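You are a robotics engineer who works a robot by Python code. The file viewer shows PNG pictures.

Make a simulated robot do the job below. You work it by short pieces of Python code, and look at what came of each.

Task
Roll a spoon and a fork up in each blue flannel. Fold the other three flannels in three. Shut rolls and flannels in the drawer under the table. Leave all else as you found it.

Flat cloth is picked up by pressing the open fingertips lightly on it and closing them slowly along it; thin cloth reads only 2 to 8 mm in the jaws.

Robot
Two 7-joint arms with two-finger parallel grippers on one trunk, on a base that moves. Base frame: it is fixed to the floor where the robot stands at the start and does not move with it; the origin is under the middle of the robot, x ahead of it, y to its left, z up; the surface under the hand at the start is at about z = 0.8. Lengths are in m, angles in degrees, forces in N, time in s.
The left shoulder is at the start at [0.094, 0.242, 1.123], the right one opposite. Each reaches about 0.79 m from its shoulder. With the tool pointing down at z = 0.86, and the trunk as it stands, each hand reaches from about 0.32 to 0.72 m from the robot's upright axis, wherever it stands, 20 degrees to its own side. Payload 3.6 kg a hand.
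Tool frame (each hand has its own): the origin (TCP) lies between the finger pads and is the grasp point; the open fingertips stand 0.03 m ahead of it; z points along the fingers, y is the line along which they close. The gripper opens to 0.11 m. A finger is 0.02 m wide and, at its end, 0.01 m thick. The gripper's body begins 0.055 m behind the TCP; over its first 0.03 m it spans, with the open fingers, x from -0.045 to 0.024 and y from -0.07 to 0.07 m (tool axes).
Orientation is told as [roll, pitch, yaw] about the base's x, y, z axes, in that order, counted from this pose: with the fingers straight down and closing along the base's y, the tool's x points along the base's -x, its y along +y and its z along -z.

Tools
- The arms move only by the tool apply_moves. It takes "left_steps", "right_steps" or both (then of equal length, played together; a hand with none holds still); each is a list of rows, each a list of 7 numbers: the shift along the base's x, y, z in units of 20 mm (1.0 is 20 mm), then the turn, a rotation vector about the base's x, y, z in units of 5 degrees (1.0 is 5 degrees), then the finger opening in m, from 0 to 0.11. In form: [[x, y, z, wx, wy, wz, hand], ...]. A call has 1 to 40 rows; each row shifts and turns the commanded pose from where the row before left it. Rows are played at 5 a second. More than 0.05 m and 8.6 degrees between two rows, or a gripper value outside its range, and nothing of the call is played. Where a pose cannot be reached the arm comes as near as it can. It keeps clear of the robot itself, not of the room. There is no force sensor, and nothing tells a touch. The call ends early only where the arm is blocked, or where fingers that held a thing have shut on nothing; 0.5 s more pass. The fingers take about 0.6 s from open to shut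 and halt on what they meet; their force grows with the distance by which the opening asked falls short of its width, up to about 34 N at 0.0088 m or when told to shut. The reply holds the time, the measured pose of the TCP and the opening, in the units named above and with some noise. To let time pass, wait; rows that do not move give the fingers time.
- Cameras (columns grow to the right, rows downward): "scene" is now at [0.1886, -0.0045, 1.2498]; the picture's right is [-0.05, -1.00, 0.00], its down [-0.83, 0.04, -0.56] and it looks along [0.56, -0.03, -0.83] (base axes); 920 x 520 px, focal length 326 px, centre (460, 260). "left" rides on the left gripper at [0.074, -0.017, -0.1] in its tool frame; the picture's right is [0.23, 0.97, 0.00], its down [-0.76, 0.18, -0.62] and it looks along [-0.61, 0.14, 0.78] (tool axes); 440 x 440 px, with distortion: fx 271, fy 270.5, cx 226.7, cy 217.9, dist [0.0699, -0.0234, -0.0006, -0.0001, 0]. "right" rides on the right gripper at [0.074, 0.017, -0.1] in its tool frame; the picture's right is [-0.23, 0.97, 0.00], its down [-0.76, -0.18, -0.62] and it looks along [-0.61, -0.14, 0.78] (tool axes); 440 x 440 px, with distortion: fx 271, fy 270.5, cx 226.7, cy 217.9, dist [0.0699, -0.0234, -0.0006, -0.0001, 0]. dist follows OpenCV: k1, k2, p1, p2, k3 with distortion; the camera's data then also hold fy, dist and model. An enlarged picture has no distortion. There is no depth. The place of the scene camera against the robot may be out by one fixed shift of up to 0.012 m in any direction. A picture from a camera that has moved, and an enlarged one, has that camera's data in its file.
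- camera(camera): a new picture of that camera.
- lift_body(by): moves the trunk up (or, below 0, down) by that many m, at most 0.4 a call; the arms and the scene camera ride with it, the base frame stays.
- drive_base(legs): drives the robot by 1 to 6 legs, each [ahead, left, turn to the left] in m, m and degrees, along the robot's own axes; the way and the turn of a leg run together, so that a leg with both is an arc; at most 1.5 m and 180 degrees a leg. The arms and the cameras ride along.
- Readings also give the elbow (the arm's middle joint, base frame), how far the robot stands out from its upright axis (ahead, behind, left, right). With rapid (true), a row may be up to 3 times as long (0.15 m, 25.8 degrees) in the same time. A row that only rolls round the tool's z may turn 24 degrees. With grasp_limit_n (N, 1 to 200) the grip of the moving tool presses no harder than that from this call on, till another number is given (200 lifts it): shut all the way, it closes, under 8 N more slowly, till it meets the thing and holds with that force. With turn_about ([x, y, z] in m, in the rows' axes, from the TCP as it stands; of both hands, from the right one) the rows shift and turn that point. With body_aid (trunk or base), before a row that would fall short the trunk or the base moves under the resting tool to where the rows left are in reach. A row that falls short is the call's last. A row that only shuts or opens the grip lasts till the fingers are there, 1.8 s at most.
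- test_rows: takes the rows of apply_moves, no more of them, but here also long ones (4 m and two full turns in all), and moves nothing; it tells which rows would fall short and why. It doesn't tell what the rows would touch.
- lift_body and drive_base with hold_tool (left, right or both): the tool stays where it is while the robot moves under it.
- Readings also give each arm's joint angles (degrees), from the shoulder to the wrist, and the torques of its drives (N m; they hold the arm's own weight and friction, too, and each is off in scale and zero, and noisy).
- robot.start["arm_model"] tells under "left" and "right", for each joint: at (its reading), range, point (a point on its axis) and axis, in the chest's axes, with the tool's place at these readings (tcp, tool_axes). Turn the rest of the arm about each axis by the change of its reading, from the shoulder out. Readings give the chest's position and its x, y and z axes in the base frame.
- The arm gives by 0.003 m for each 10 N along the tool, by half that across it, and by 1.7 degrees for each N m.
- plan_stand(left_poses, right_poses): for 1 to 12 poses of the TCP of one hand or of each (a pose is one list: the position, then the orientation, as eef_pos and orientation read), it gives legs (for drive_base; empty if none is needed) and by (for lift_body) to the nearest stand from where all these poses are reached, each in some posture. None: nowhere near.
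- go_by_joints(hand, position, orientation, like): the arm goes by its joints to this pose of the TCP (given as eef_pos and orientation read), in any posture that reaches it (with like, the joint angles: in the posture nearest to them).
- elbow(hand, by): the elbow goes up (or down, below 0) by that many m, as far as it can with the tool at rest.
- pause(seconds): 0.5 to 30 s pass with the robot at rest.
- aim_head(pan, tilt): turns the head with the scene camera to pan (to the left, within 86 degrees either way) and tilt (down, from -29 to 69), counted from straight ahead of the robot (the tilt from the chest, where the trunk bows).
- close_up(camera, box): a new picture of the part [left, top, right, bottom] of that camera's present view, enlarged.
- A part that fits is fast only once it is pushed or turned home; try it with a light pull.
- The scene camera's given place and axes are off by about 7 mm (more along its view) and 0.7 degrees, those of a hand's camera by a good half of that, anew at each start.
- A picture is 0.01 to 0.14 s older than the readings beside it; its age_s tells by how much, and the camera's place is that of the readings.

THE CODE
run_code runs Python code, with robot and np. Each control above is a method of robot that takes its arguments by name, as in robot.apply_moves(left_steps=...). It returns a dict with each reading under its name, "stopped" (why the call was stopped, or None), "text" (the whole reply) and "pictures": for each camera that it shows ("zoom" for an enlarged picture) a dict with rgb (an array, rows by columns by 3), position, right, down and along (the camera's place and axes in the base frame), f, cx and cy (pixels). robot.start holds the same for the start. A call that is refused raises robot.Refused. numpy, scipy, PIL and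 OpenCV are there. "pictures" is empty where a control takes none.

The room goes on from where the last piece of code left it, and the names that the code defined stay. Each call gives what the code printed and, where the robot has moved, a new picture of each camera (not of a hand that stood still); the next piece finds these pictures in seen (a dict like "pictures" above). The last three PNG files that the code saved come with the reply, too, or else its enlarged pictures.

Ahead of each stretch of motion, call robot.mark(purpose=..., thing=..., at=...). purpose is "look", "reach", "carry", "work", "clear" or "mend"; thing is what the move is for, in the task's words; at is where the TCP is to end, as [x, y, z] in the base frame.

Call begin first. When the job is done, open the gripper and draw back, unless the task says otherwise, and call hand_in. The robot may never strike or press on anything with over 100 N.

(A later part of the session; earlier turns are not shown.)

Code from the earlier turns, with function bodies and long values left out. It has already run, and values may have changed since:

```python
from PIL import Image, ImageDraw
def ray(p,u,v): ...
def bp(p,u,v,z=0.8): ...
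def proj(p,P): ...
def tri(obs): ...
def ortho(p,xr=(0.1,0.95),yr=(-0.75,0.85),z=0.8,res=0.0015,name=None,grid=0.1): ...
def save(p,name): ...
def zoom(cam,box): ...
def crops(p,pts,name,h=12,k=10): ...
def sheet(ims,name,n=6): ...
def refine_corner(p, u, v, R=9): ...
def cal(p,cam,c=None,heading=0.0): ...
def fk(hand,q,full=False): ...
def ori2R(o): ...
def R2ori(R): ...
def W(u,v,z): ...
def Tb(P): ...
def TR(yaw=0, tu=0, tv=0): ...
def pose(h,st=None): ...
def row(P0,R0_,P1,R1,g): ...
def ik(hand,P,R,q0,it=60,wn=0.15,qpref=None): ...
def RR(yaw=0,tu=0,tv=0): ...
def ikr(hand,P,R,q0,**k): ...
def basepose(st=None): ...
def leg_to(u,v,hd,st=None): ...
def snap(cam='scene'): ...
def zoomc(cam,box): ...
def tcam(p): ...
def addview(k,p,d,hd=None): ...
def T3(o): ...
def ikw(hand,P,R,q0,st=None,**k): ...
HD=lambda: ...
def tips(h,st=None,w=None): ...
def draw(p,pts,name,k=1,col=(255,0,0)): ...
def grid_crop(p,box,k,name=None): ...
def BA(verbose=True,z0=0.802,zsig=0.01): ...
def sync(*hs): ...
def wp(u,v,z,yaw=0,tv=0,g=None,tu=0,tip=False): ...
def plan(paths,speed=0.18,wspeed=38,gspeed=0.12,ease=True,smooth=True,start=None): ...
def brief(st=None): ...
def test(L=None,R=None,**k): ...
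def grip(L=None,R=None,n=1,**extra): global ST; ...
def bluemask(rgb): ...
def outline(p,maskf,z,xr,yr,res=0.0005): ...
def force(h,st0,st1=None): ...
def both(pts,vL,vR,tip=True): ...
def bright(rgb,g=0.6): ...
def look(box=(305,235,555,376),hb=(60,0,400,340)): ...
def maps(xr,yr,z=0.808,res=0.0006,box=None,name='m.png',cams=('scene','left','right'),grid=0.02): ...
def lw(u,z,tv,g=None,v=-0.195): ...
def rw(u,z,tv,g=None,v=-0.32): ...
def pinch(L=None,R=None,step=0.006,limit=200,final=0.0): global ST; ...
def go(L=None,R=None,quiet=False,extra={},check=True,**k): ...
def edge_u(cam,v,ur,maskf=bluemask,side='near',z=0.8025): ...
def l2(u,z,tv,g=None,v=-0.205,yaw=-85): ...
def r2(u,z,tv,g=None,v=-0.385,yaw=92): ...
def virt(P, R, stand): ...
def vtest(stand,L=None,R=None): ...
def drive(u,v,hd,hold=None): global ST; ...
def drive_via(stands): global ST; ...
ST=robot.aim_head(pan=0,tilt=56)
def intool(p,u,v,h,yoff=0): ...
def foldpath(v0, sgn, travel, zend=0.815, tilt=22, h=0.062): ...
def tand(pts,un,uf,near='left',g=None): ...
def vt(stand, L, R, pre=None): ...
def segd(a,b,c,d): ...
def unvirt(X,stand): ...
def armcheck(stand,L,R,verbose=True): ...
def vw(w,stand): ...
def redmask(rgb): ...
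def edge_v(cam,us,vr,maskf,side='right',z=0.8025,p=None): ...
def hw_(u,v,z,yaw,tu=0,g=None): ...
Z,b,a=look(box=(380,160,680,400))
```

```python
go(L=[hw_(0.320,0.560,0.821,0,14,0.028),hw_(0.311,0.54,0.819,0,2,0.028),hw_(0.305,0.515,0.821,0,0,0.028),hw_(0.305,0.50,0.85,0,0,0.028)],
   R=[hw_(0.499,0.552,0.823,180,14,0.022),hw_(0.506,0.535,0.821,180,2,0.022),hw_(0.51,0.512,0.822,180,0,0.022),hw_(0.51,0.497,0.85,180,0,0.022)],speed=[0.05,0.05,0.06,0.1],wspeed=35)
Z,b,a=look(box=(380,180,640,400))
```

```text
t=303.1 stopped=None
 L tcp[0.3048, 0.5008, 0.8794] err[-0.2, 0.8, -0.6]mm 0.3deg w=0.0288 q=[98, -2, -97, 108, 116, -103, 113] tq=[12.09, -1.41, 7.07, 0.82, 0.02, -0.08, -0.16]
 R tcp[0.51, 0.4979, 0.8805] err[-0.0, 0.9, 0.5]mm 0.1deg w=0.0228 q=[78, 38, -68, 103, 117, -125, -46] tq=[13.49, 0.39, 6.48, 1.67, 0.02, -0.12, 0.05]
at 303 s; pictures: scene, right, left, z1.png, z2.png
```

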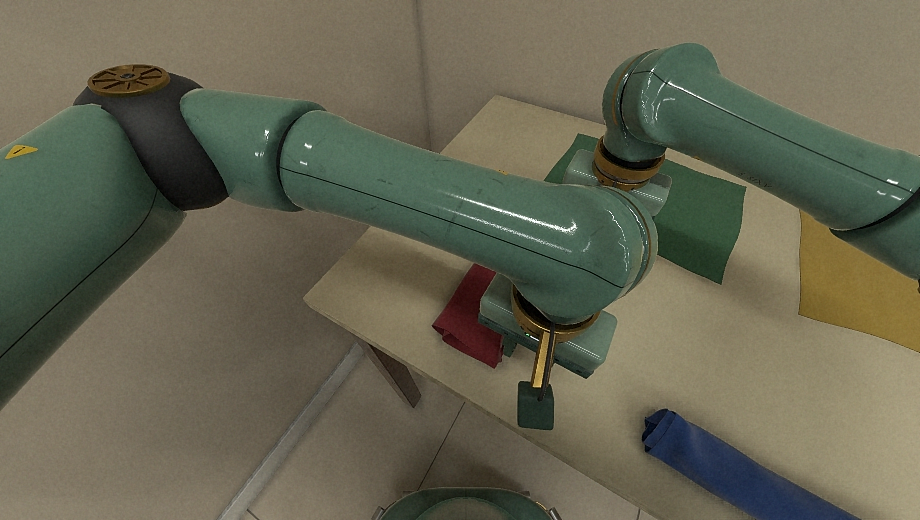

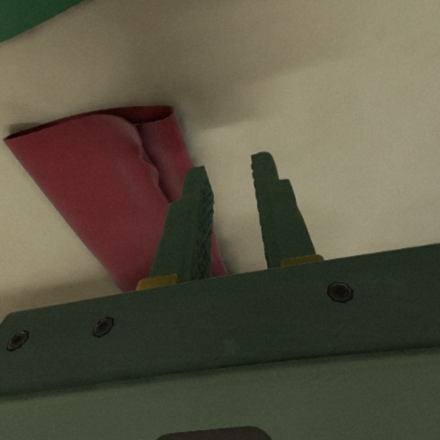

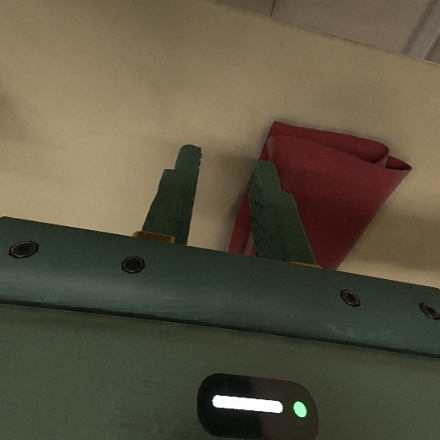

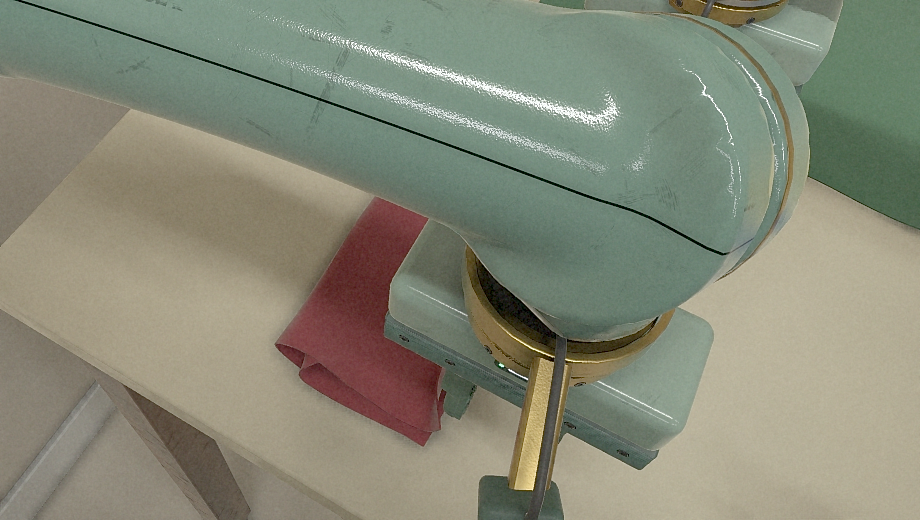

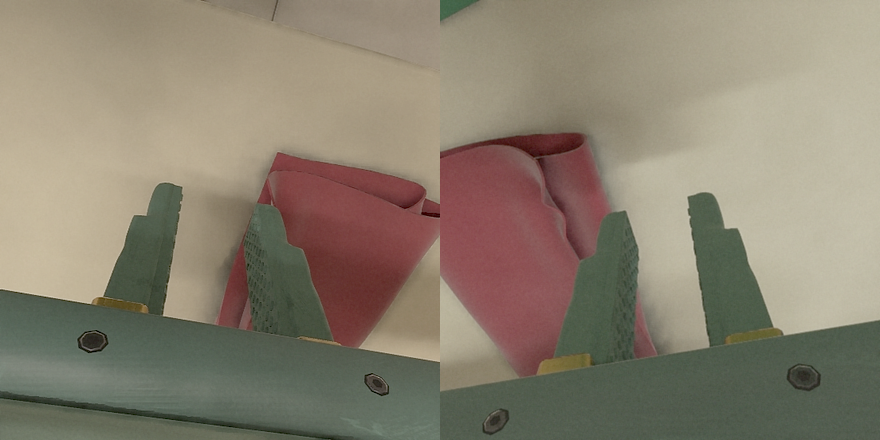

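```python
def yplan(dv,du=-0.205):
    Ld=[hw_(0.595,0.157,0.82,0),hw_(0.595,0.157,0.8,0),hw_(0.595+du,0.157+dv,0.8,0)]
    Rd=[hw_(0.603,-0.111,0.82,180),hw_(0.603,-0.111,0.8,180),hw_(0.603+du,-0.111+dv,0.8,180)]
    a,b=-0.141+dv,0.187+dv
    g1=[(a+0.011,0.8,1),(a+0.022,0.8,1)]+foldpath(a+0.022,1,0.165,tilt=25)+[(a+0.225,0.812,-8)]
    g2=[(b-0.011,0.8,-1),(b-0.022,0.8,-1)]+foldpath(b-0.022,-1,0.155,zend=0.825,tilt=25)+[(b-0.225,0.82,0)]
    return (Ld,Rd),tand(g1,0.62+du,0.79+du),tand(g2,0.615+du,0.785+du)
for st in[(0.005,-0.01,20),(0.005,0.02,20),(0.005,0.0,25),(0.01,0.03,15)]:
    for nm,pl_ in zip(('drag','f1','f2'),yplan(0.07)): print(nm,end=' ');vt(st,*pl_)
```

```text
drag (0.005, -0.01, 20) every row is in reach
f1 (0.005, -0.01, 20) every row is in reach
f2 (0.005, -0.01, 20) right hand would fall short: row 1, 2, 3 (row 1: joint 2 at its end (1 is at the shoulder); short by 0.01 m and 0.0 degrees; another posture of the arm reaches the last pose; with body_aid the robot looks for a place from which the rows are in reach)
drag (0.005, 0.02, 20) left hand would fall short: row 3 (row 3: joint 2 at its end (1 is at the shoulder); short by 0.01 m and 0.0 degrees; another posture of the arm reaches the last pose; with body_aid the robot looks for a place from which the rows are in reach)
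f1 (0.005, 0.02, 20) left hand would fall short: row 1, 2, 3 (row 1: joint 2 at its end (1 is at the shoulder); short by 0.02 m and 1.0 degrees; another posture of the arm reaches the last pose; with body_aid the robot looks for a place from which the rows are in reach)
f2 (0.005, 0.02, 20) every row is in reach
drag (0.005, 0.0, 25) left hand would fall short: row 1, 2, 3 (row 1: joint 2 at its end (1 is at the shoulder); short by 0.019 m and 0.0 degrees; another posture of the arm reaches the last pose; with body_aid the robot looks for a place from which the rows are in reach)
f1 (0.005, 0.0, 25) left hand would fall short: row 1, 2, 3, 4 (row 1: joint 2 at its end (1 is at the shoulder); short by 0.031 m and 1.0 degrees; another posture of the arm reaches the last pose; with body_aid the robot looks for a place from which the rows are in reach)
f2 (0.005, 0.0, 25) every row is in reach
drag (0.01, 0.03, 15) every row is in reach
f1 (0.01, 0.03, 15) every row is in reach
f2 (0.01, 0.03, 15) right hand would fall short: row 2 (row 2: joint 2 at its end (1 is at the shoulder); short by 0.02 m and 0.0 degrees; another posture of the arm reaches the last pose; with body_aid the robot looks for a place from which the rows are in reach)
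at 303 s; pictures: scene
```

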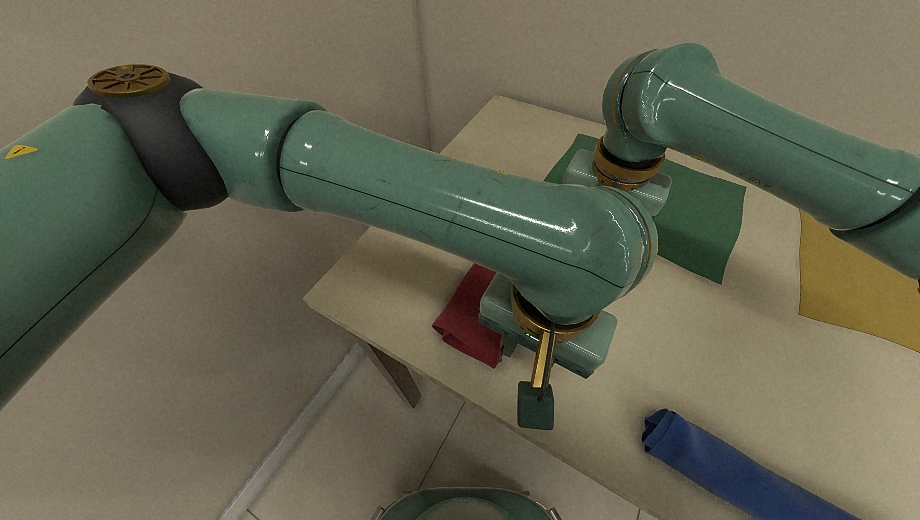

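```python
S=(0.008,-0.012,20)
for nm,pl_ in zip(('drag','f1','f2'),yplan(0.06)): print(nm,end=' ');vt(S,*pl_)
Lw=vw(hw_(0.59,0.155,0.865,0,0,0.026),S);Rw=vw(hw_(0.60,-0.108,0.865,180,0,0.026),S)
print(np.round(Tb(Lw[0]),3),np.round(Tb(Rw[0]),3))
robot.mark(purpose='reach',thing='yellow flannel',at=W(0.595,0.02,0.83).tolist())
go(L=[hw_(0.35,0.56,0.88,3,0,0.026),Lw],R=[hw_(0.56,0.45,0.875,184,0,0.026),Rw],speed=0.2,quiet=True)
p=snap();Zr=zoomc('scene',(400,190,620,390));Image.fromarray(bright(Zr['rgb'])).save('z1.png')
maps((0.25,0.57),(0.48,0.70),z=0.81,res=0.0006,cams=('scene',))
```

```text
drag (0.008, -0.012, 20) every row is in reach
f1 (0.008, -0.012, 20) every row is in reach
f2 (0.008, -0.012, 20) right hand would fall short: row 2 (row 2: joint 2 at its end (1 is at the shoulder); short by 0.045 m and 0.0 degrees; another posture of the arm reaches the last pose; with body_aid the robot looks for a place from which the rows are in reach)
[0.528 0.668 0.895] [0.582 0.41  0.895]
at 305 s; pictures: scene, right, left, z1.png, m.png
```

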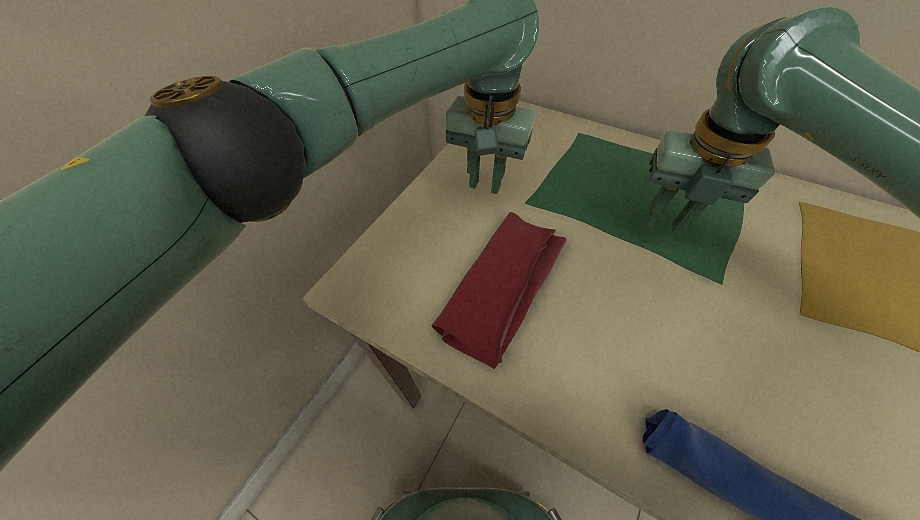

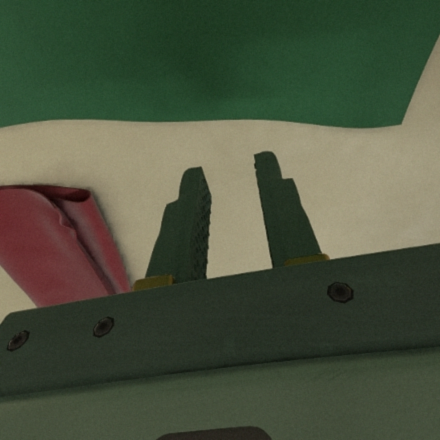

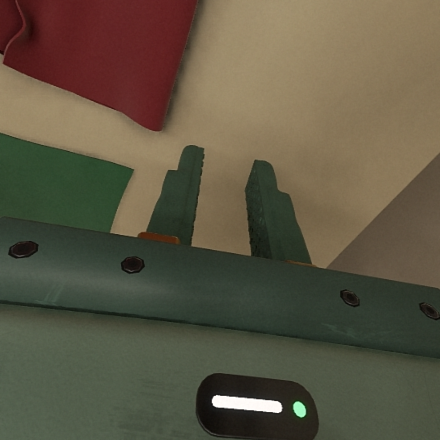

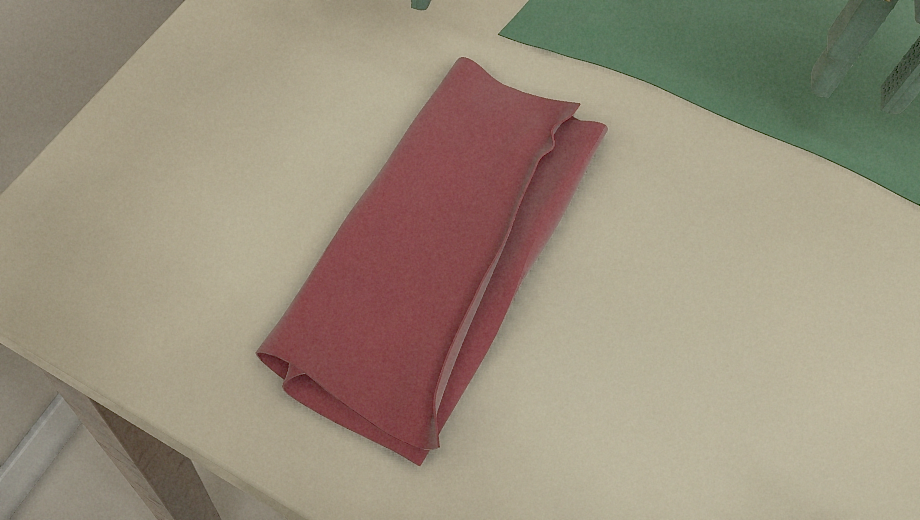

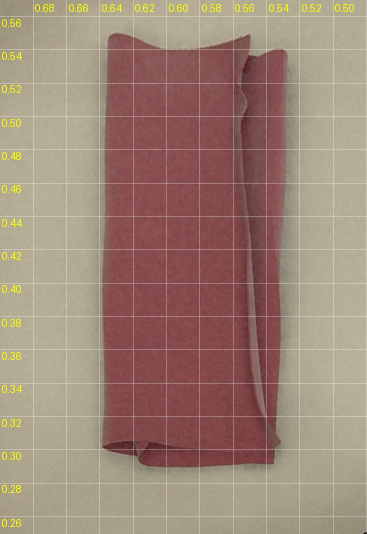

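```python
S=(0.008,-0.008,20)
drive(*S);brief()
def yelmask(rgb):
    a=rgb.astype(np.float32);return (a[...,0]>a[...,2]*1.75+2)&(a[...,1]>a[...,2]*1.45)
maps((0.52,0.87),(-0.2,0.30),z=0.8025,res=0.0009,grid=0.02)
```

```text
stopped None base [ 0.007 -0.01  20.5  ]
t=308.8 stopped=None
 L tcp[0.5907, 0.1611, 0.894] err[0.0, 0.0, 0.0]mm 0.0deg w=0.0258 q=[96, -10, -85, 40, 116, -108, 64] tq=[17.42, -1.82, 4.45, 0.98, -0.04, -0.09, -0.15]
 R tcp[0.603, -0.1017, 0.8949] err[0.0, 0.0, 0.0]mm 0.0deg w=0.0258 q=[74, 50, -58, 99, 120, -128, -71] tq=[12.57, 2.56, 6.82, 2.07, -0.08, -0.01, -0.01]
at 309 s; pictures: scene, right, left, m.png
```

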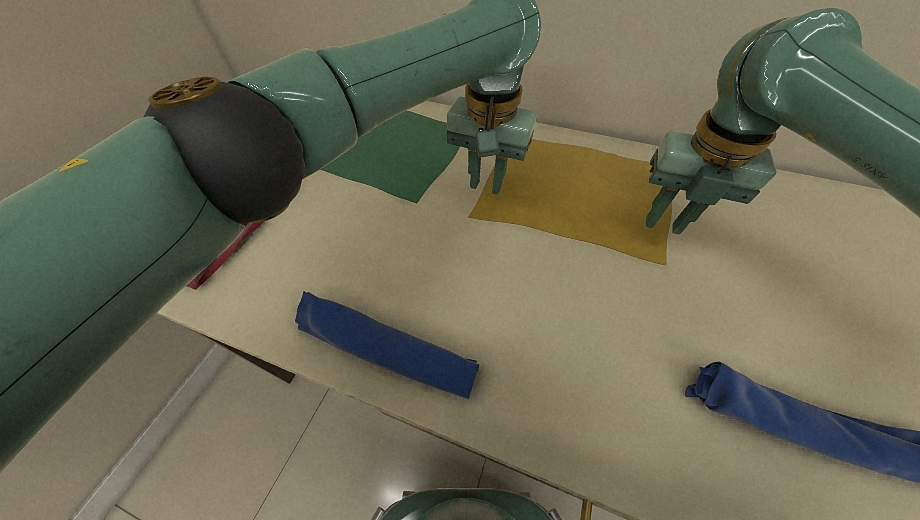

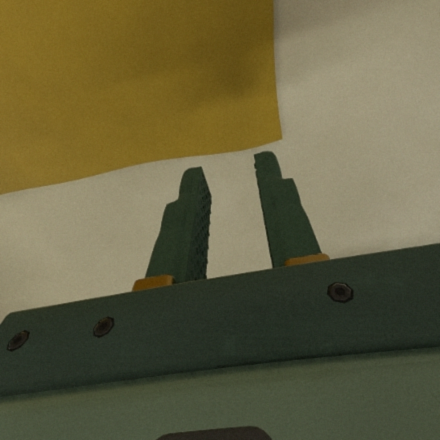

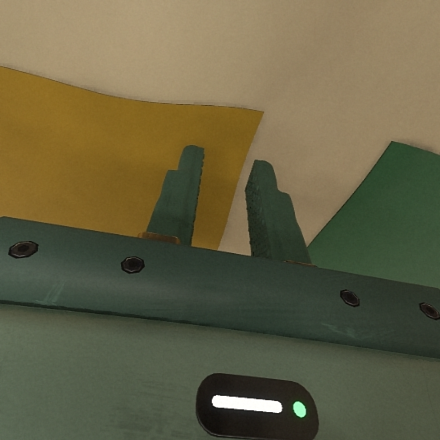

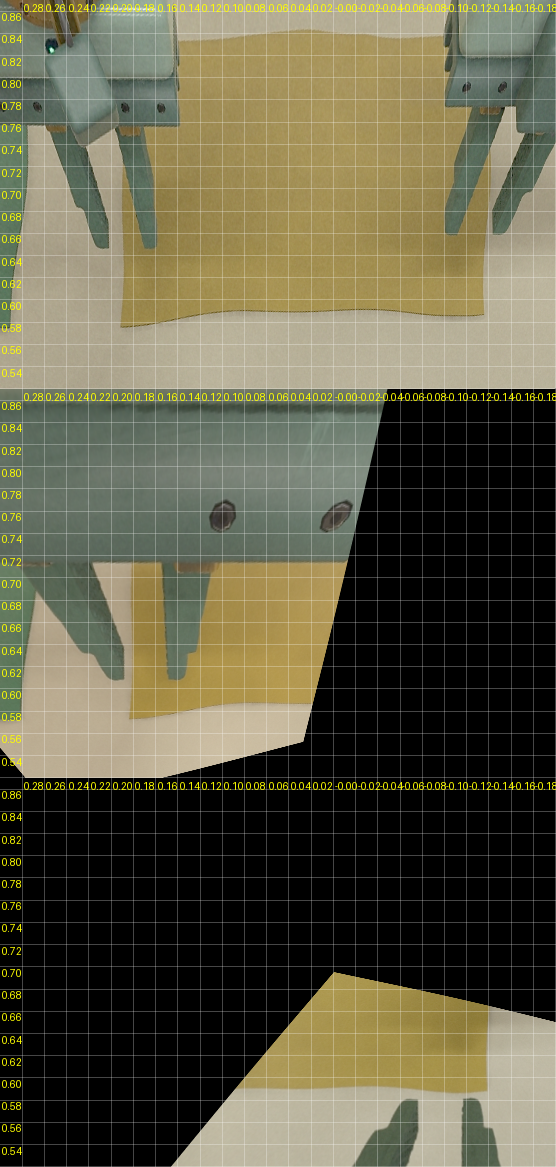

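```python
go(L=[hw_(0.592,0.155,0.815,0,0,0.026)],R=[hw_(0.603,-0.11,0.815,180,0,0.026)],speed=0.12,quiet=True)
st0=ST
go(L=[hw_(0.592,0.155,0.8005,0)],R=[hw_(0.603,-0.11,0.8005,180)],speed=0.04,quiet=True)
print(force('left',st0),force('right',st0));brief()
robot.mark(purpose='carry',thing='yellow flannel',at=W(0.39,0.08,0.83).tolist())
go(L=[hw_(0.542,0.17,0.8005,0)],R=[hw_(0.553,-0.095,0.8005,180)],speed=0.06)
```

```text
[-0.5  0.3  4.3] [-0.3 -1.   2.9]
t=311.9 stopped=None
 L tcp[0.5917, 0.1549, 0.8321] err[-0.3, -0.1, 1.6]mm 0.2deg w=0.0258 q=[90, -15, -86, 30, 108, -100, 56] tq=[15.51, -2.6, 3.4, 0.97, -0.04, -0.04, -0.2]
 R tcp[0.6023, -0.1107, 0.8322] err[-0.7, -0.7, 1.7]mm 0.2deg w=0.0258 q=[64, 49, -55, 97, 108, -120, -79] tq=[10.93, 2.87, 5.6, 2.48, -0.02, 0.11, -0.05]
t=313.5 stopped=None
 L tcp[0.5421, 0.169, 0.8326] err[0.1, -1.0, 2.1]mm 0.2deg w=0.0258 q=[89, 2, -88, 62, 110, -103, 73] tq=[15.36, -1.24, 4.89, 1.36, 0.18, -0.28, -0.13]
 R tcp[0.5523, -0.0953, 0.832] err[-0.7, -0.3, 1.5]mm 0.2deg w=0.0258 q=[63, 51, -58, 109, 108, -120, -69] tq=[10.9, 3.21, 5.53, 2.47, 0.11, 0.05, 0.06]
at 313 s; pictures: scene, right, left
```

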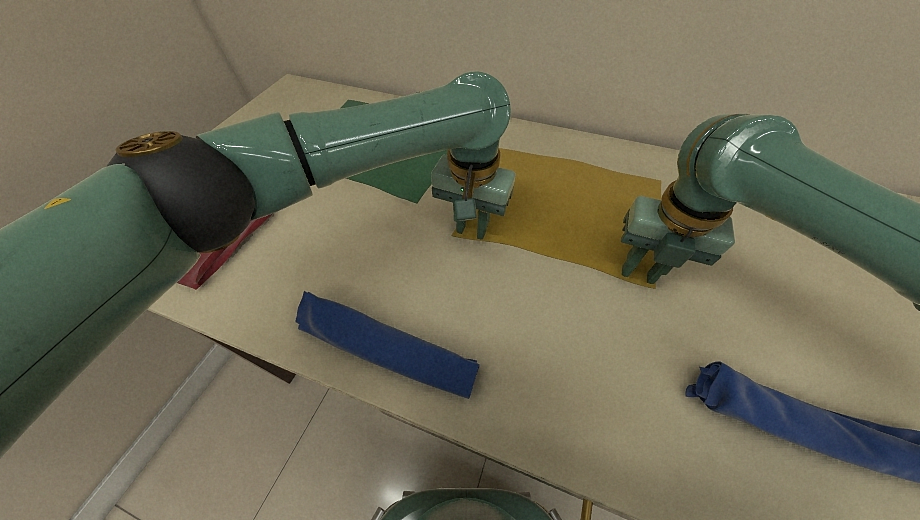

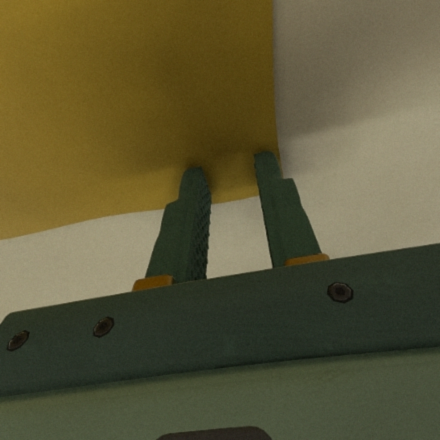

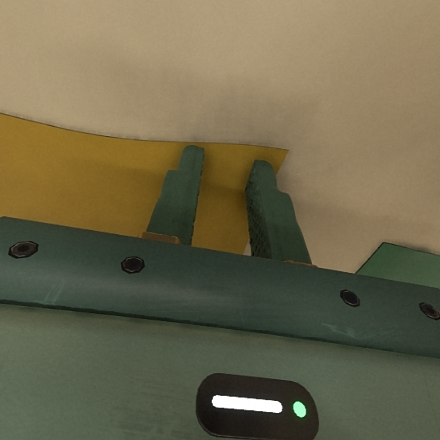

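```python
go(L=[hw_(0.387,0.215,0.8005,0)],R=[hw_(0.398,-0.05,0.8005,180)],speed=0.1)
robot.mark(purpose='reach',thing='yellow flannel',at=W(0.505,-0.068,0.83).tolist())
go(L=[hw_(0.388,0.212,0.83,0),hw_(0.395,0.14,0.855,0),hw_(0.415,-0.02,0.85,0,0.5),hw_(0.422,-0.066,0.825,0,1.5)],
   R=[hw_(0.399,-0.05,0.83,180),hw_(0.50,-0.06,0.85,180),hw_(0.588,-0.068,0.84,180,1),hw_(0.593,-0.068,0.825,180,1.5)],speed=[0.1,0.2,0.2,0.15])
eL=edge_v('left',[0.39,0.405,0.42],(-0.11,-0.04),yelmask);eR=edge_v('right',[0.593,0.605,0.62],(-0.11,-0.04),yelmask);print(eL,eR)
maps((0.34,0.67),(-0.12,0.30),z=0.8025,res=0.0009,grid=0.02)
```

```text
t=316.4 stopped=None
 L tcp[0.3866, 0.2138, 0.8326] err[-0.4, -1.2, 2.1]mm 0.2deg w=0.0258 q=[91, 28, -96, 111, 108, -100, 95] tq=[12.18, -1.12, 5.61, 1.2, 0.1, -0.12, -0.21]
 R tcp[0.3972, -0.0507, 0.8315] err[-0.8, -0.7, 1.0]mm 0.2deg w=0.0258 q=[63, 47, -71, 135, 108, -124, -34] tq=[7.68, 1.75, 4.28, 1.97, -0.18, -0.08, 0.01]
t=319.9 stopped=None
 L tcp[0.422, -0.0654, 0.856] err[0.0, 1.3, 1.0]mm 0.3deg w=0.0258 q=[83, -24, -87, 71, 109, -117, 112] tq=[11.83, -4.37, 6.17, 2.37, -0.07, -0.01, -0.2]
 R tcp[0.593, -0.0695, 0.8549] err[-0.0, -0.7, -0.1]mm 0.3deg w=0.0258 q=[68, 44, -55, 98, 112, -125, -72] tq=[12.72, 2.91, 6.34, 2.62, -0.11, 0.02, 0.02]
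[-0.085, -0.0847, -0.085] [-0.0823, -0.0817, -0.0814]
at 320 s; pictures: scene, right, left, m.png
```

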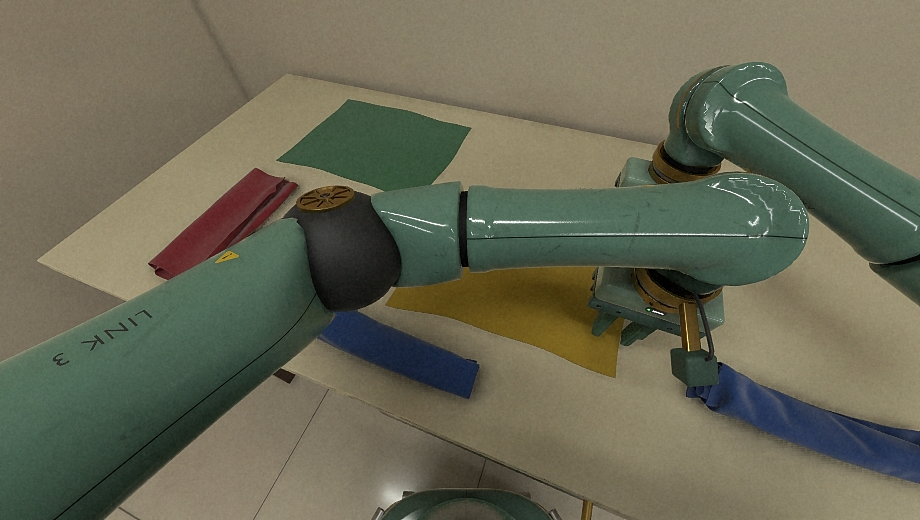

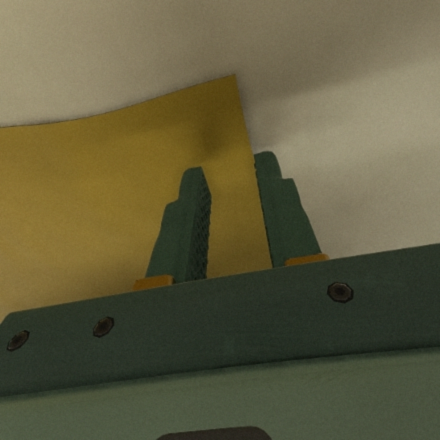

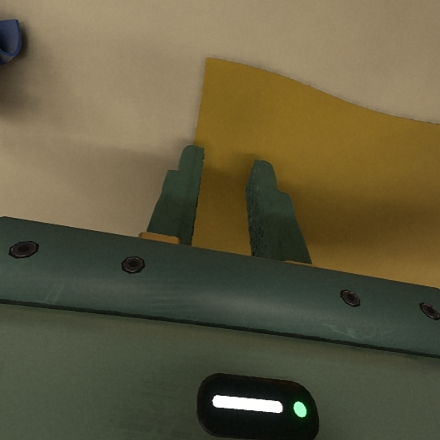

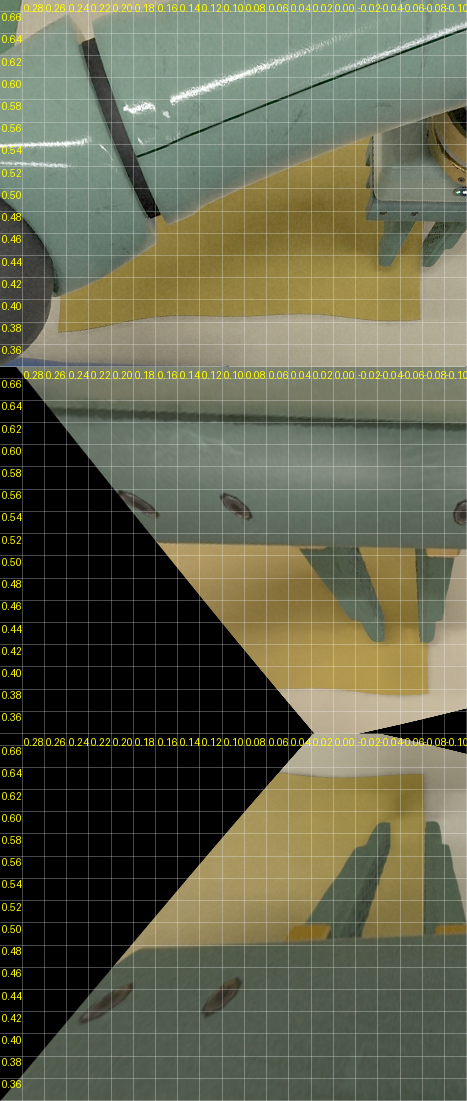

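```python
L=[hw_(0.407,-0.0738,0.815,0,1.5),hw_(0.407,-0.0738,0.7993,0,1.5)];R=[hw_(0.602,-0.0708,0.815,180,1.5),hw_(0.602,-0.0708,0.7993,180,1.5)]
t=test(L=L,R=R,speed=0.05)
if 'every row is in reach' in t:
    st0=ST
    go(L=L,R=R,speed=[0.08,0.05],quiet=True)
    print(force('left',st0),force('right',st0));brief()
    pinch(L=(0,0.0105,0),R=(0,0.0105,0))
    Z,b,a=look(box=(380,160,760,420),hb=(120,40,340,260))
```

```text
5 rows: left hand would fall short: row 1 (row 1: joint 2 at its end (1 is at the shoulder); short by 0.007 m and 0.0 degrees; no clear posture reaches the last pose from here; it does with the base -0.071 m ahead and -0.071 to the left; it does with the tool turned by [-15.0, -3.0, 0.0] degrees about the base axes; with body_aid the robot looks for a place from which the rows are in reach)
at 320 s; pictures: scene
```

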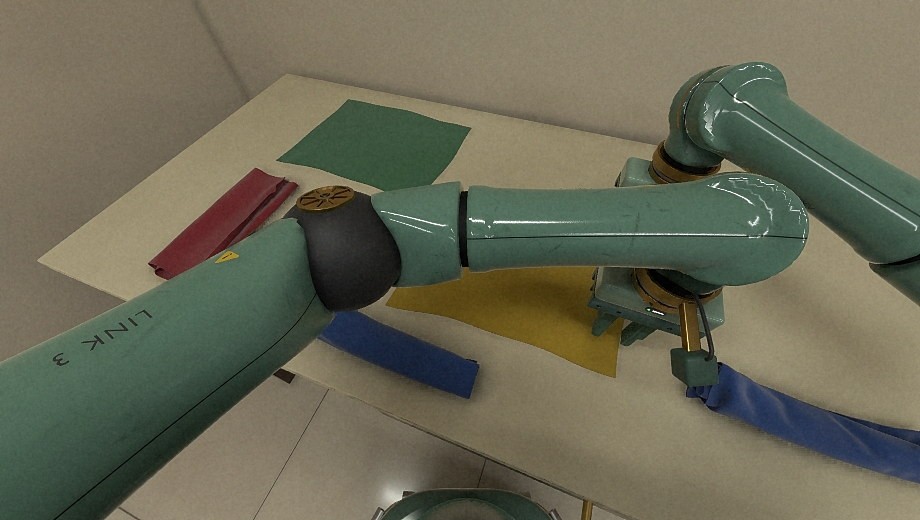

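```python
drive(0.007,-0.036,20,hold='both');brief()
sync('left','right')
eL=edge_v('left',[0.39,0.405,0.42],(-0.11,-0.04),yelmask);eR=edge_v('right',[0.593,0.605,0.62],(-0.11,-0.04),yelmask);print(eL,eR)
vL=eL[1]+0.011;vR=eR[1]+0.011
L=[hw_(0.407,vL,0.815,0,1.5),hw_(0.407,vL,0.7993,0,1.5)];R=[hw_(0.602,vR,0.815,180,1.5),hw_(0.602,vR,0.7993,180,1.5)]
t=test(L=L,R=R,speed=0.05)
if 'every row is in reach' in t:
    st0=ST
    go(L=L,R=R,speed=[0.08,0.05],quiet=True)
    print(force('left',st0),force('right',st0));brief()
    pinch(L=(0,0.0105,0),R=(0,0.0105,0))
    Z,b,a=look(box=(380,160,760,420),hb=(120,40,340,260))
```

```text
stopped None base [ 0.007 -0.01  20.5  ]
t=320.3 stopped=None
 L tcp[0.4219, -0.0654, 0.8559] err[-0.1, 1.4, 0.9]mm 0.4deg w=0.0258 q=[83, -24, -87, 71, 109, -117, 112] tq=[11.85, -4.37, 6.37, 2.24, 0.01, -0.1, -0.14]
 R tcp[0.593, -0.0696, 0.8549] err[-0.0, -0.8, -0.1]mm 0.3deg w=0.0258 q=[68, 44, -55, 98, 112, -125, -72] tq=[12.78, 2.68, 6.39, 2.6, -0.03, 0.0, 0.04]
[-0.0847, -0.0844, -0.0847] [-0.0823, -0.0817, -0.0814]
5 rows: left hand would fall short: row 2 (row 2: joint 2 at its end (1 is at the shoulder); short by 0.011 m and 0.0 degrees; no clear posture reaches the last pose from here; it does with the base -0.071 m ahead and -0.071 to the left; it does with the tool turned by [-15.0, -3.0, 0.0] degrees about the base axes; with body_aid the robot looks for a place from which the rows are in reach)
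at 320 s; pictures: scene
```

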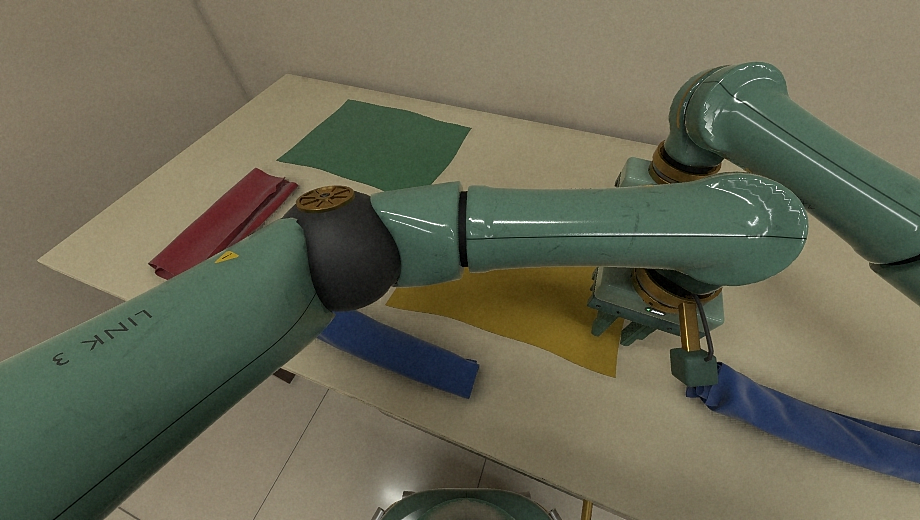

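```python
print(ST['text'])
```

```text
t: 320.3
left_eef_pos: [0.4269, 0.0066, 0.8559]
left_orientation: [1.1, 0.0, 9.7]
left_grip_width: 0.0258
left_joint angles: [83.3, -23.5, -86.9, 71.0, 109.3, -117.3, 112.2]
left_joint torques: [11.85, -4.37, 6.37, 2.24, 0.01, -0.1, -0.14]
left_elbow: [0.2719, 0.247, 1.035]
right_eef_pos: [0.5962, 0.0313, 0.8549]
right_orientation: [-1.4, -0.2, -170.1]
right_grip_width: 0.0258
right_joint angles: [67.5, 44.2, -55.3, 98.2, 111.7, -125.0, -71.5]
right_joint torques: [12.78, 2.68, 6.39, 2.6, -0.03, 0.0, 0.04]
right_elbow: [0.4952, -0.2398, 0.9992]
trunk travel left (down, up): [-0.238, 0.525]
robot x, y, heading: [0.0085, -0.0086, 30.2]
stands out: [0.61, 0.32, 0.31, 0.52]
chest position: [0.0765, 0.028, 1.1252]
chest axes: [[0.845, 0.4924, -0.2089], [-0.5034, 0.864, 0.0002], [0.1806, 0.1049, 0.9779]]
head pan, tilt: [0.1, 56.0]
cut short: leg 1
at 320 s; pictures: none, as the robot has not moved
```

```python
drive(0.005,-0.034,20);brief()
eL=edge_v('left',[0.39,0.405,0.42],(-0.11,-0.04),yelmask);eR=edge_v('right',[0.593,0.605,0.62],(-0.11,-0.04),yelmask);print(eL,eR)
pl=snap('left');pr=snap('right');Image.fromarray(bright(np.hstack([pl['rgb'],pr['rgb']]))).save('z2.png')
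```

```text
stopped None base [ 0.009 -0.038 20.2  ]
t=321.2 stopped=None
 L tcp[0.4199, -0.0903, 0.8556] err[0.0, 0.0, 0.0]mm 0.0deg w=0.0258 q=[83, -24, -87, 71, 109, -117, 112] tq=[12.24, -5.36, 6.48, 2.59, 0.0, 0.04, -0.18]
 R tcp[0.5907, -0.0959, 0.8548] err[0.0, 0.0, 0.0]mm 0.0deg w=0.0258 q=[68, 44, -55, 98, 112, -125, -72] tq=[13.08, 2.9, 6.22, 2.39, 0.06, -0.14, 0.07]
[-0.0841, -0.0838, -0.0841] [-0.0823, -0.0817, -0.0811]
at 321 s; pictures: scene, right, left, z2.png
```

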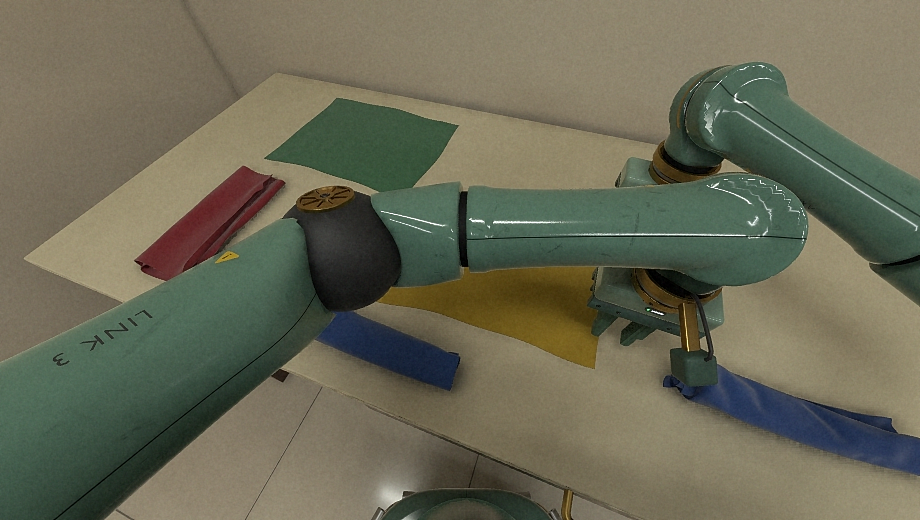

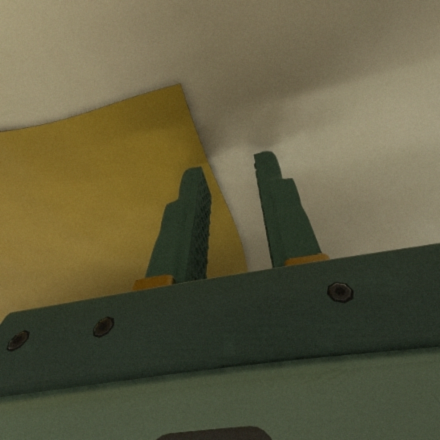

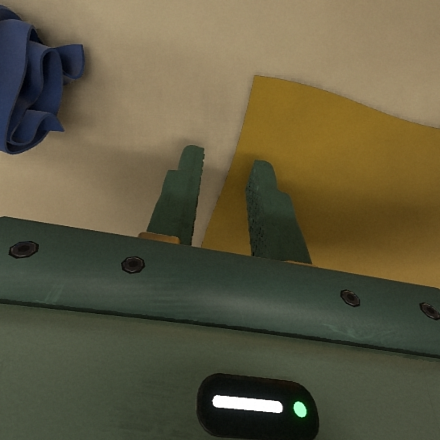

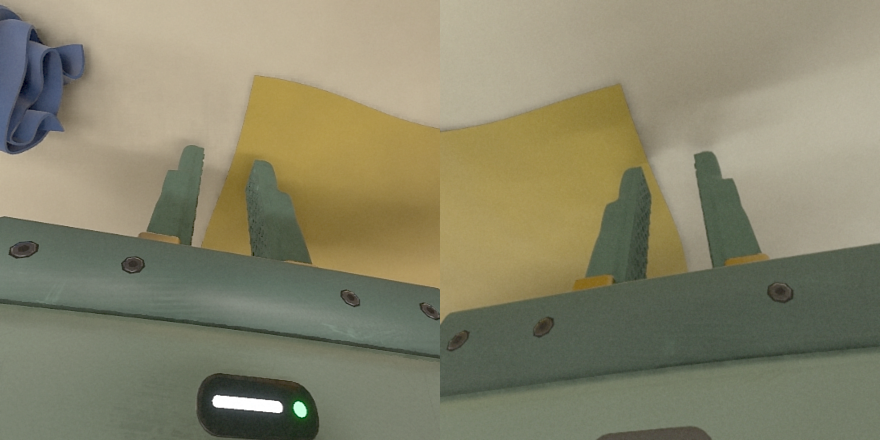

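```python
vL=eL[1]+0.0108;vR=eR[1]+0.0108
L=[hw_(0.407,vL,0.815,0,1.5,0.026),hw_(0.407,vL,0.7993,0,1.5)];R=[hw_(0.602,vR,0.815,180,1.5,0.026),hw_(0.602,vR,0.7993,180,1.5)]
st0=ST
go(L=L,R=R,speed=[0.08,0.05],quiet=True)
print(force('left',st0),force('right',st0));brief()
pinch(L=(0,0.0105,0),R=(0,0.0105,0))
Z,b,a=look(box=(380,160,760,420),hb=(120,40,340,260))
```

```text
[ 0.1 -0.   8.1] [-0.8 -1.8  3.4]
t=322.6 stopped=None
 L tcp[0.4068, -0.0759, 0.8325] err[-0.2, -2.1, 3.2]mm 0.1deg w=0.0258 q=[81, -20, -90, 76, 107, -115, 114] tq=[10.02, -3.75, 4.34, 1.7, 0.04, 0.1, -0.08]
 R tcp[0.6014, -0.0734, 0.8312] err[-0.6, -1.7, 1.9]mm 0.2deg w=0.0258 q=[66, 39, -55, 92, 106, -122, -75] tq=[11.59, 2.46, 5.33, 2.84, 0.0, 0.1, 0.06]
t=323.7 stopped=None
 L tcp[0.4064, -0.0662, 0.833] err[-0.6, -2.9, 3.7]mm 0.2deg w=0.0023 q=[81, -18, -89, 79, 107, -115, 114] tq=[10.13, -2.53, 3.75, 1.54, 0.28, -0.24, -0.14]
 R tcp[0.6016, -0.0638, 0.8315] err[-0.4, -2.6, 2.2]mm 0.3deg w=0.0018 q=[67, 37, -56, 91, 105, -122, -74] tq=[11.98, 1.57, 4.75, 2.3, -0.19, 0.03, 0.05]
at 324 s; pictures: scene, right, left, z1.png, z2.png
```

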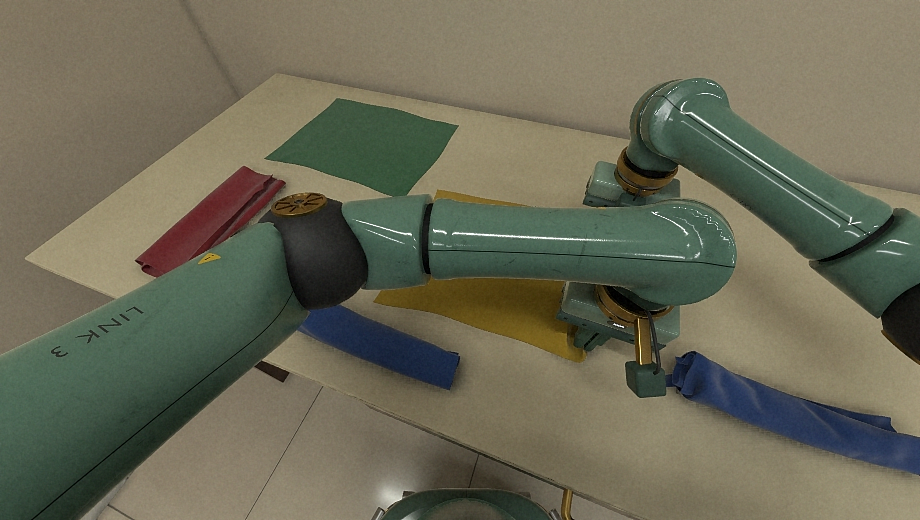

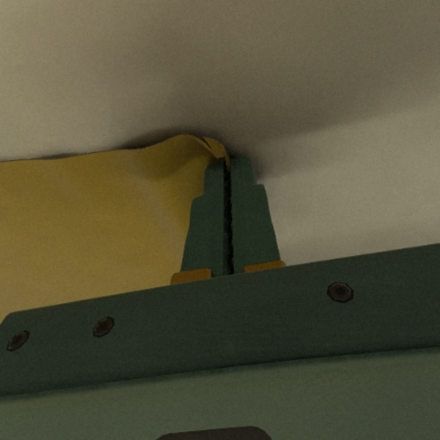

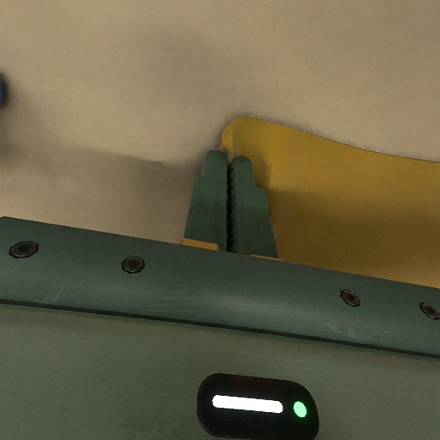

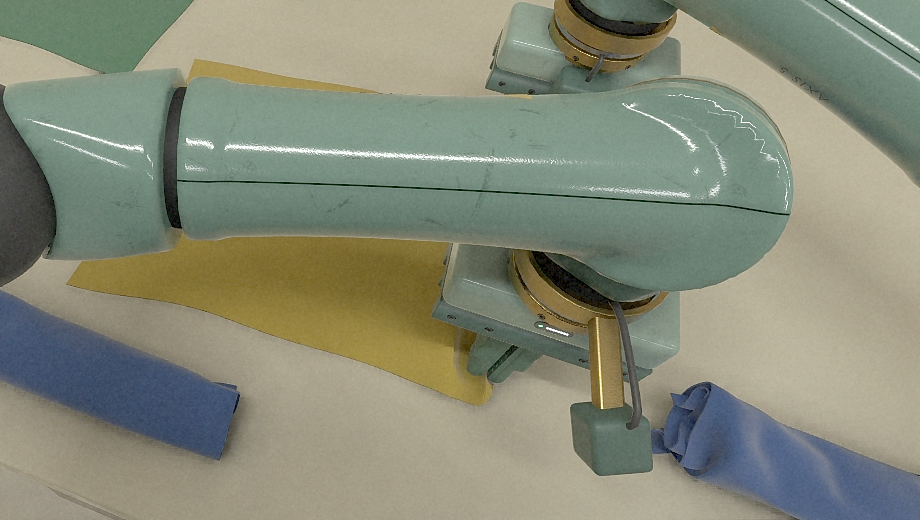

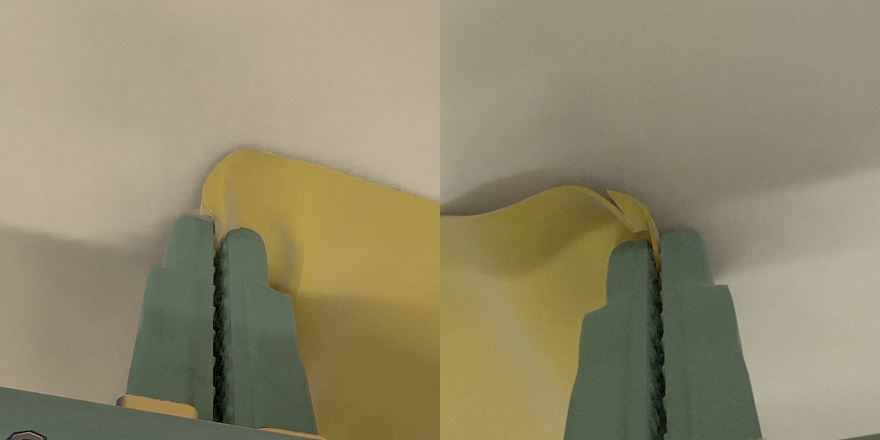

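```python
print([np.round(Tb(bp(Z,*uv,0.8025)),4)[:2] for uv in((67,284),(195,60))])
def arc(u0,u1,v0,v1,yaw,zend,tilt,apex=0.868):
    s=np.sign(v1-v0)
    pts=[(0.05,0.826,0.06),(0.25,apex-0.008,0.33),(0.5,apex,0.62),(0.78,(apex+zend)/2+0.004,0.86),(1,zend,1)]
    return [hw_(u0+(u1-u0)*f,v0+(v1-v0)*f,z,yaw,-s*tilt*t) for f,z,t in pts]
for tl in(35,28,22):
    L=arc(0.406,0.404,-0.064,0.104,0,0.838,tl);R=arc(0.602,0.601,-0.061,0.107,180,0.838,tl)
    t=test(L=L,R=R,speed=0.1)
```

```text
[array([0.37 , 0.239]), array([0.62 , 0.241])]
13 rows: right hand would fall short: row 11, 12, 13 (row 11: the arm is stretched; short by 0.004 m and 0.0 degrees; the last pose is in reach with the trunk moved by -0.2 m; with body_aid the robot looks for a place from which the rows are in reach)
13 rows: right hand would fall short: row 12, 13 (row 12: the arm is stretched; short by 0.003 m and 0.0 degrees; the last pose is in reach with the trunk moved by -0.15 m; with body_aid the robot looks for a place from which the rows are in reach)
12 rows: every row is in reach
at 327 s; pictures: scene
```

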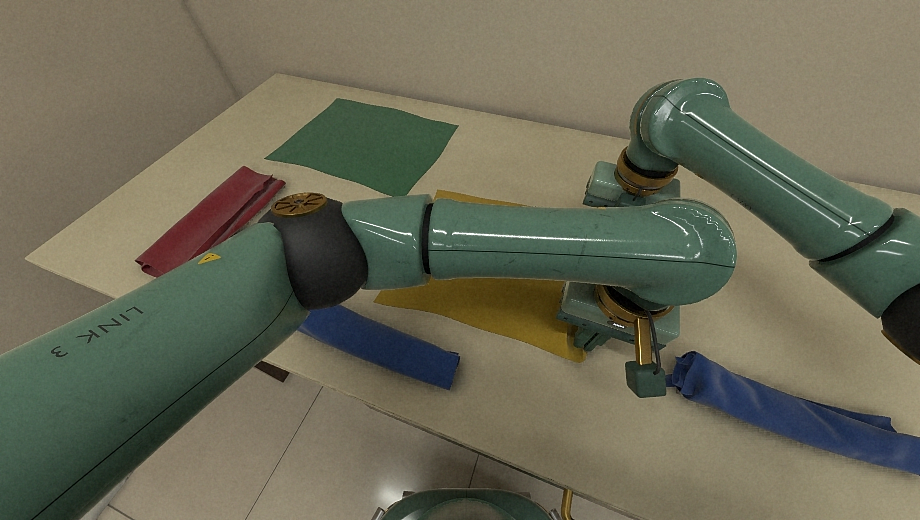

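```python
robot.mark(purpose='work',thing='yellow flannel',at=W(0.503,0.115,0.863).tolist())
go(L=[hw_(0.406,-0.056,0.826,0,-2),hw_(0.406,-0.028,0.858,0,-10)],R=[hw_(0.602,-0.053,0.826,180,-2),hw_(0.602,-0.025,0.858,180,-10)],speed=0.1,quiet=True)
u0,v0,h0=basepose();drive(u0,v0+0.07,h0);brief()
L=[hw_(0.405,0.07,0.854,0,-24),hw_(0.404,0.096,0.838,0,-35)];R=[hw_(0.601,0.074,0.854,180,-24),hw_(0.601,0.101,0.838,180,-35)]
t=test(L=L,R=R,speed=0.08)
if 'every row is in reach' in t: go(L=L,R=R,speed=0.08)
Z,b,a=look(box=(340,160,680,400))
```

```text
stopped None base [ 0.004  0.035 20.2  ]
t=330.7 stopped=None
 L tcp[0.4057, 0.0451, 0.8878] err[0.0, 0.0, 0.0]mm 0.0deg w=0.0021 q=[83, -4, -80, 95, 111, -113, 113] tq=[13.11, -4.01, 6.74, 1.96, 0.17, 0.04, -0.12]
 R tcp[0.6012, 0.0493, 0.8881] err[0.0, 0.0, 0.0]mm 0.0deg w=0.0018 q=[84, 28, -70, 83, 122, -138, -57] tq=[14.83, 0.69, 6.59, 1.98, -0.2, -0.16, 0.02]
6 rows: every row is in reach
t=332.4 stopped=None
 L tcp[0.4038, 0.1142, 0.8622] err[-0.2, 1.0, -0.4]mm 0.5deg w=0.0018 q=[62, 16, -64, 106, 104, -97, 86] tq=[12.02, -3.33, 5.19, 3.9, 0.64, 0.38, -0.09]
 R tcp[0.6002, 0.1184, 0.8625] err[-0.8, 0.2, -0.1]mm 0.2deg w=0.0018 q=[93, -2, -94, 42, 130, -146, -58] tq=[16.93, 0.09, 4.26, 0.21, -0.77, -0.55, 0.07]
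at 332 s; pictures: scene, right, left, z1.png, z2.png
```

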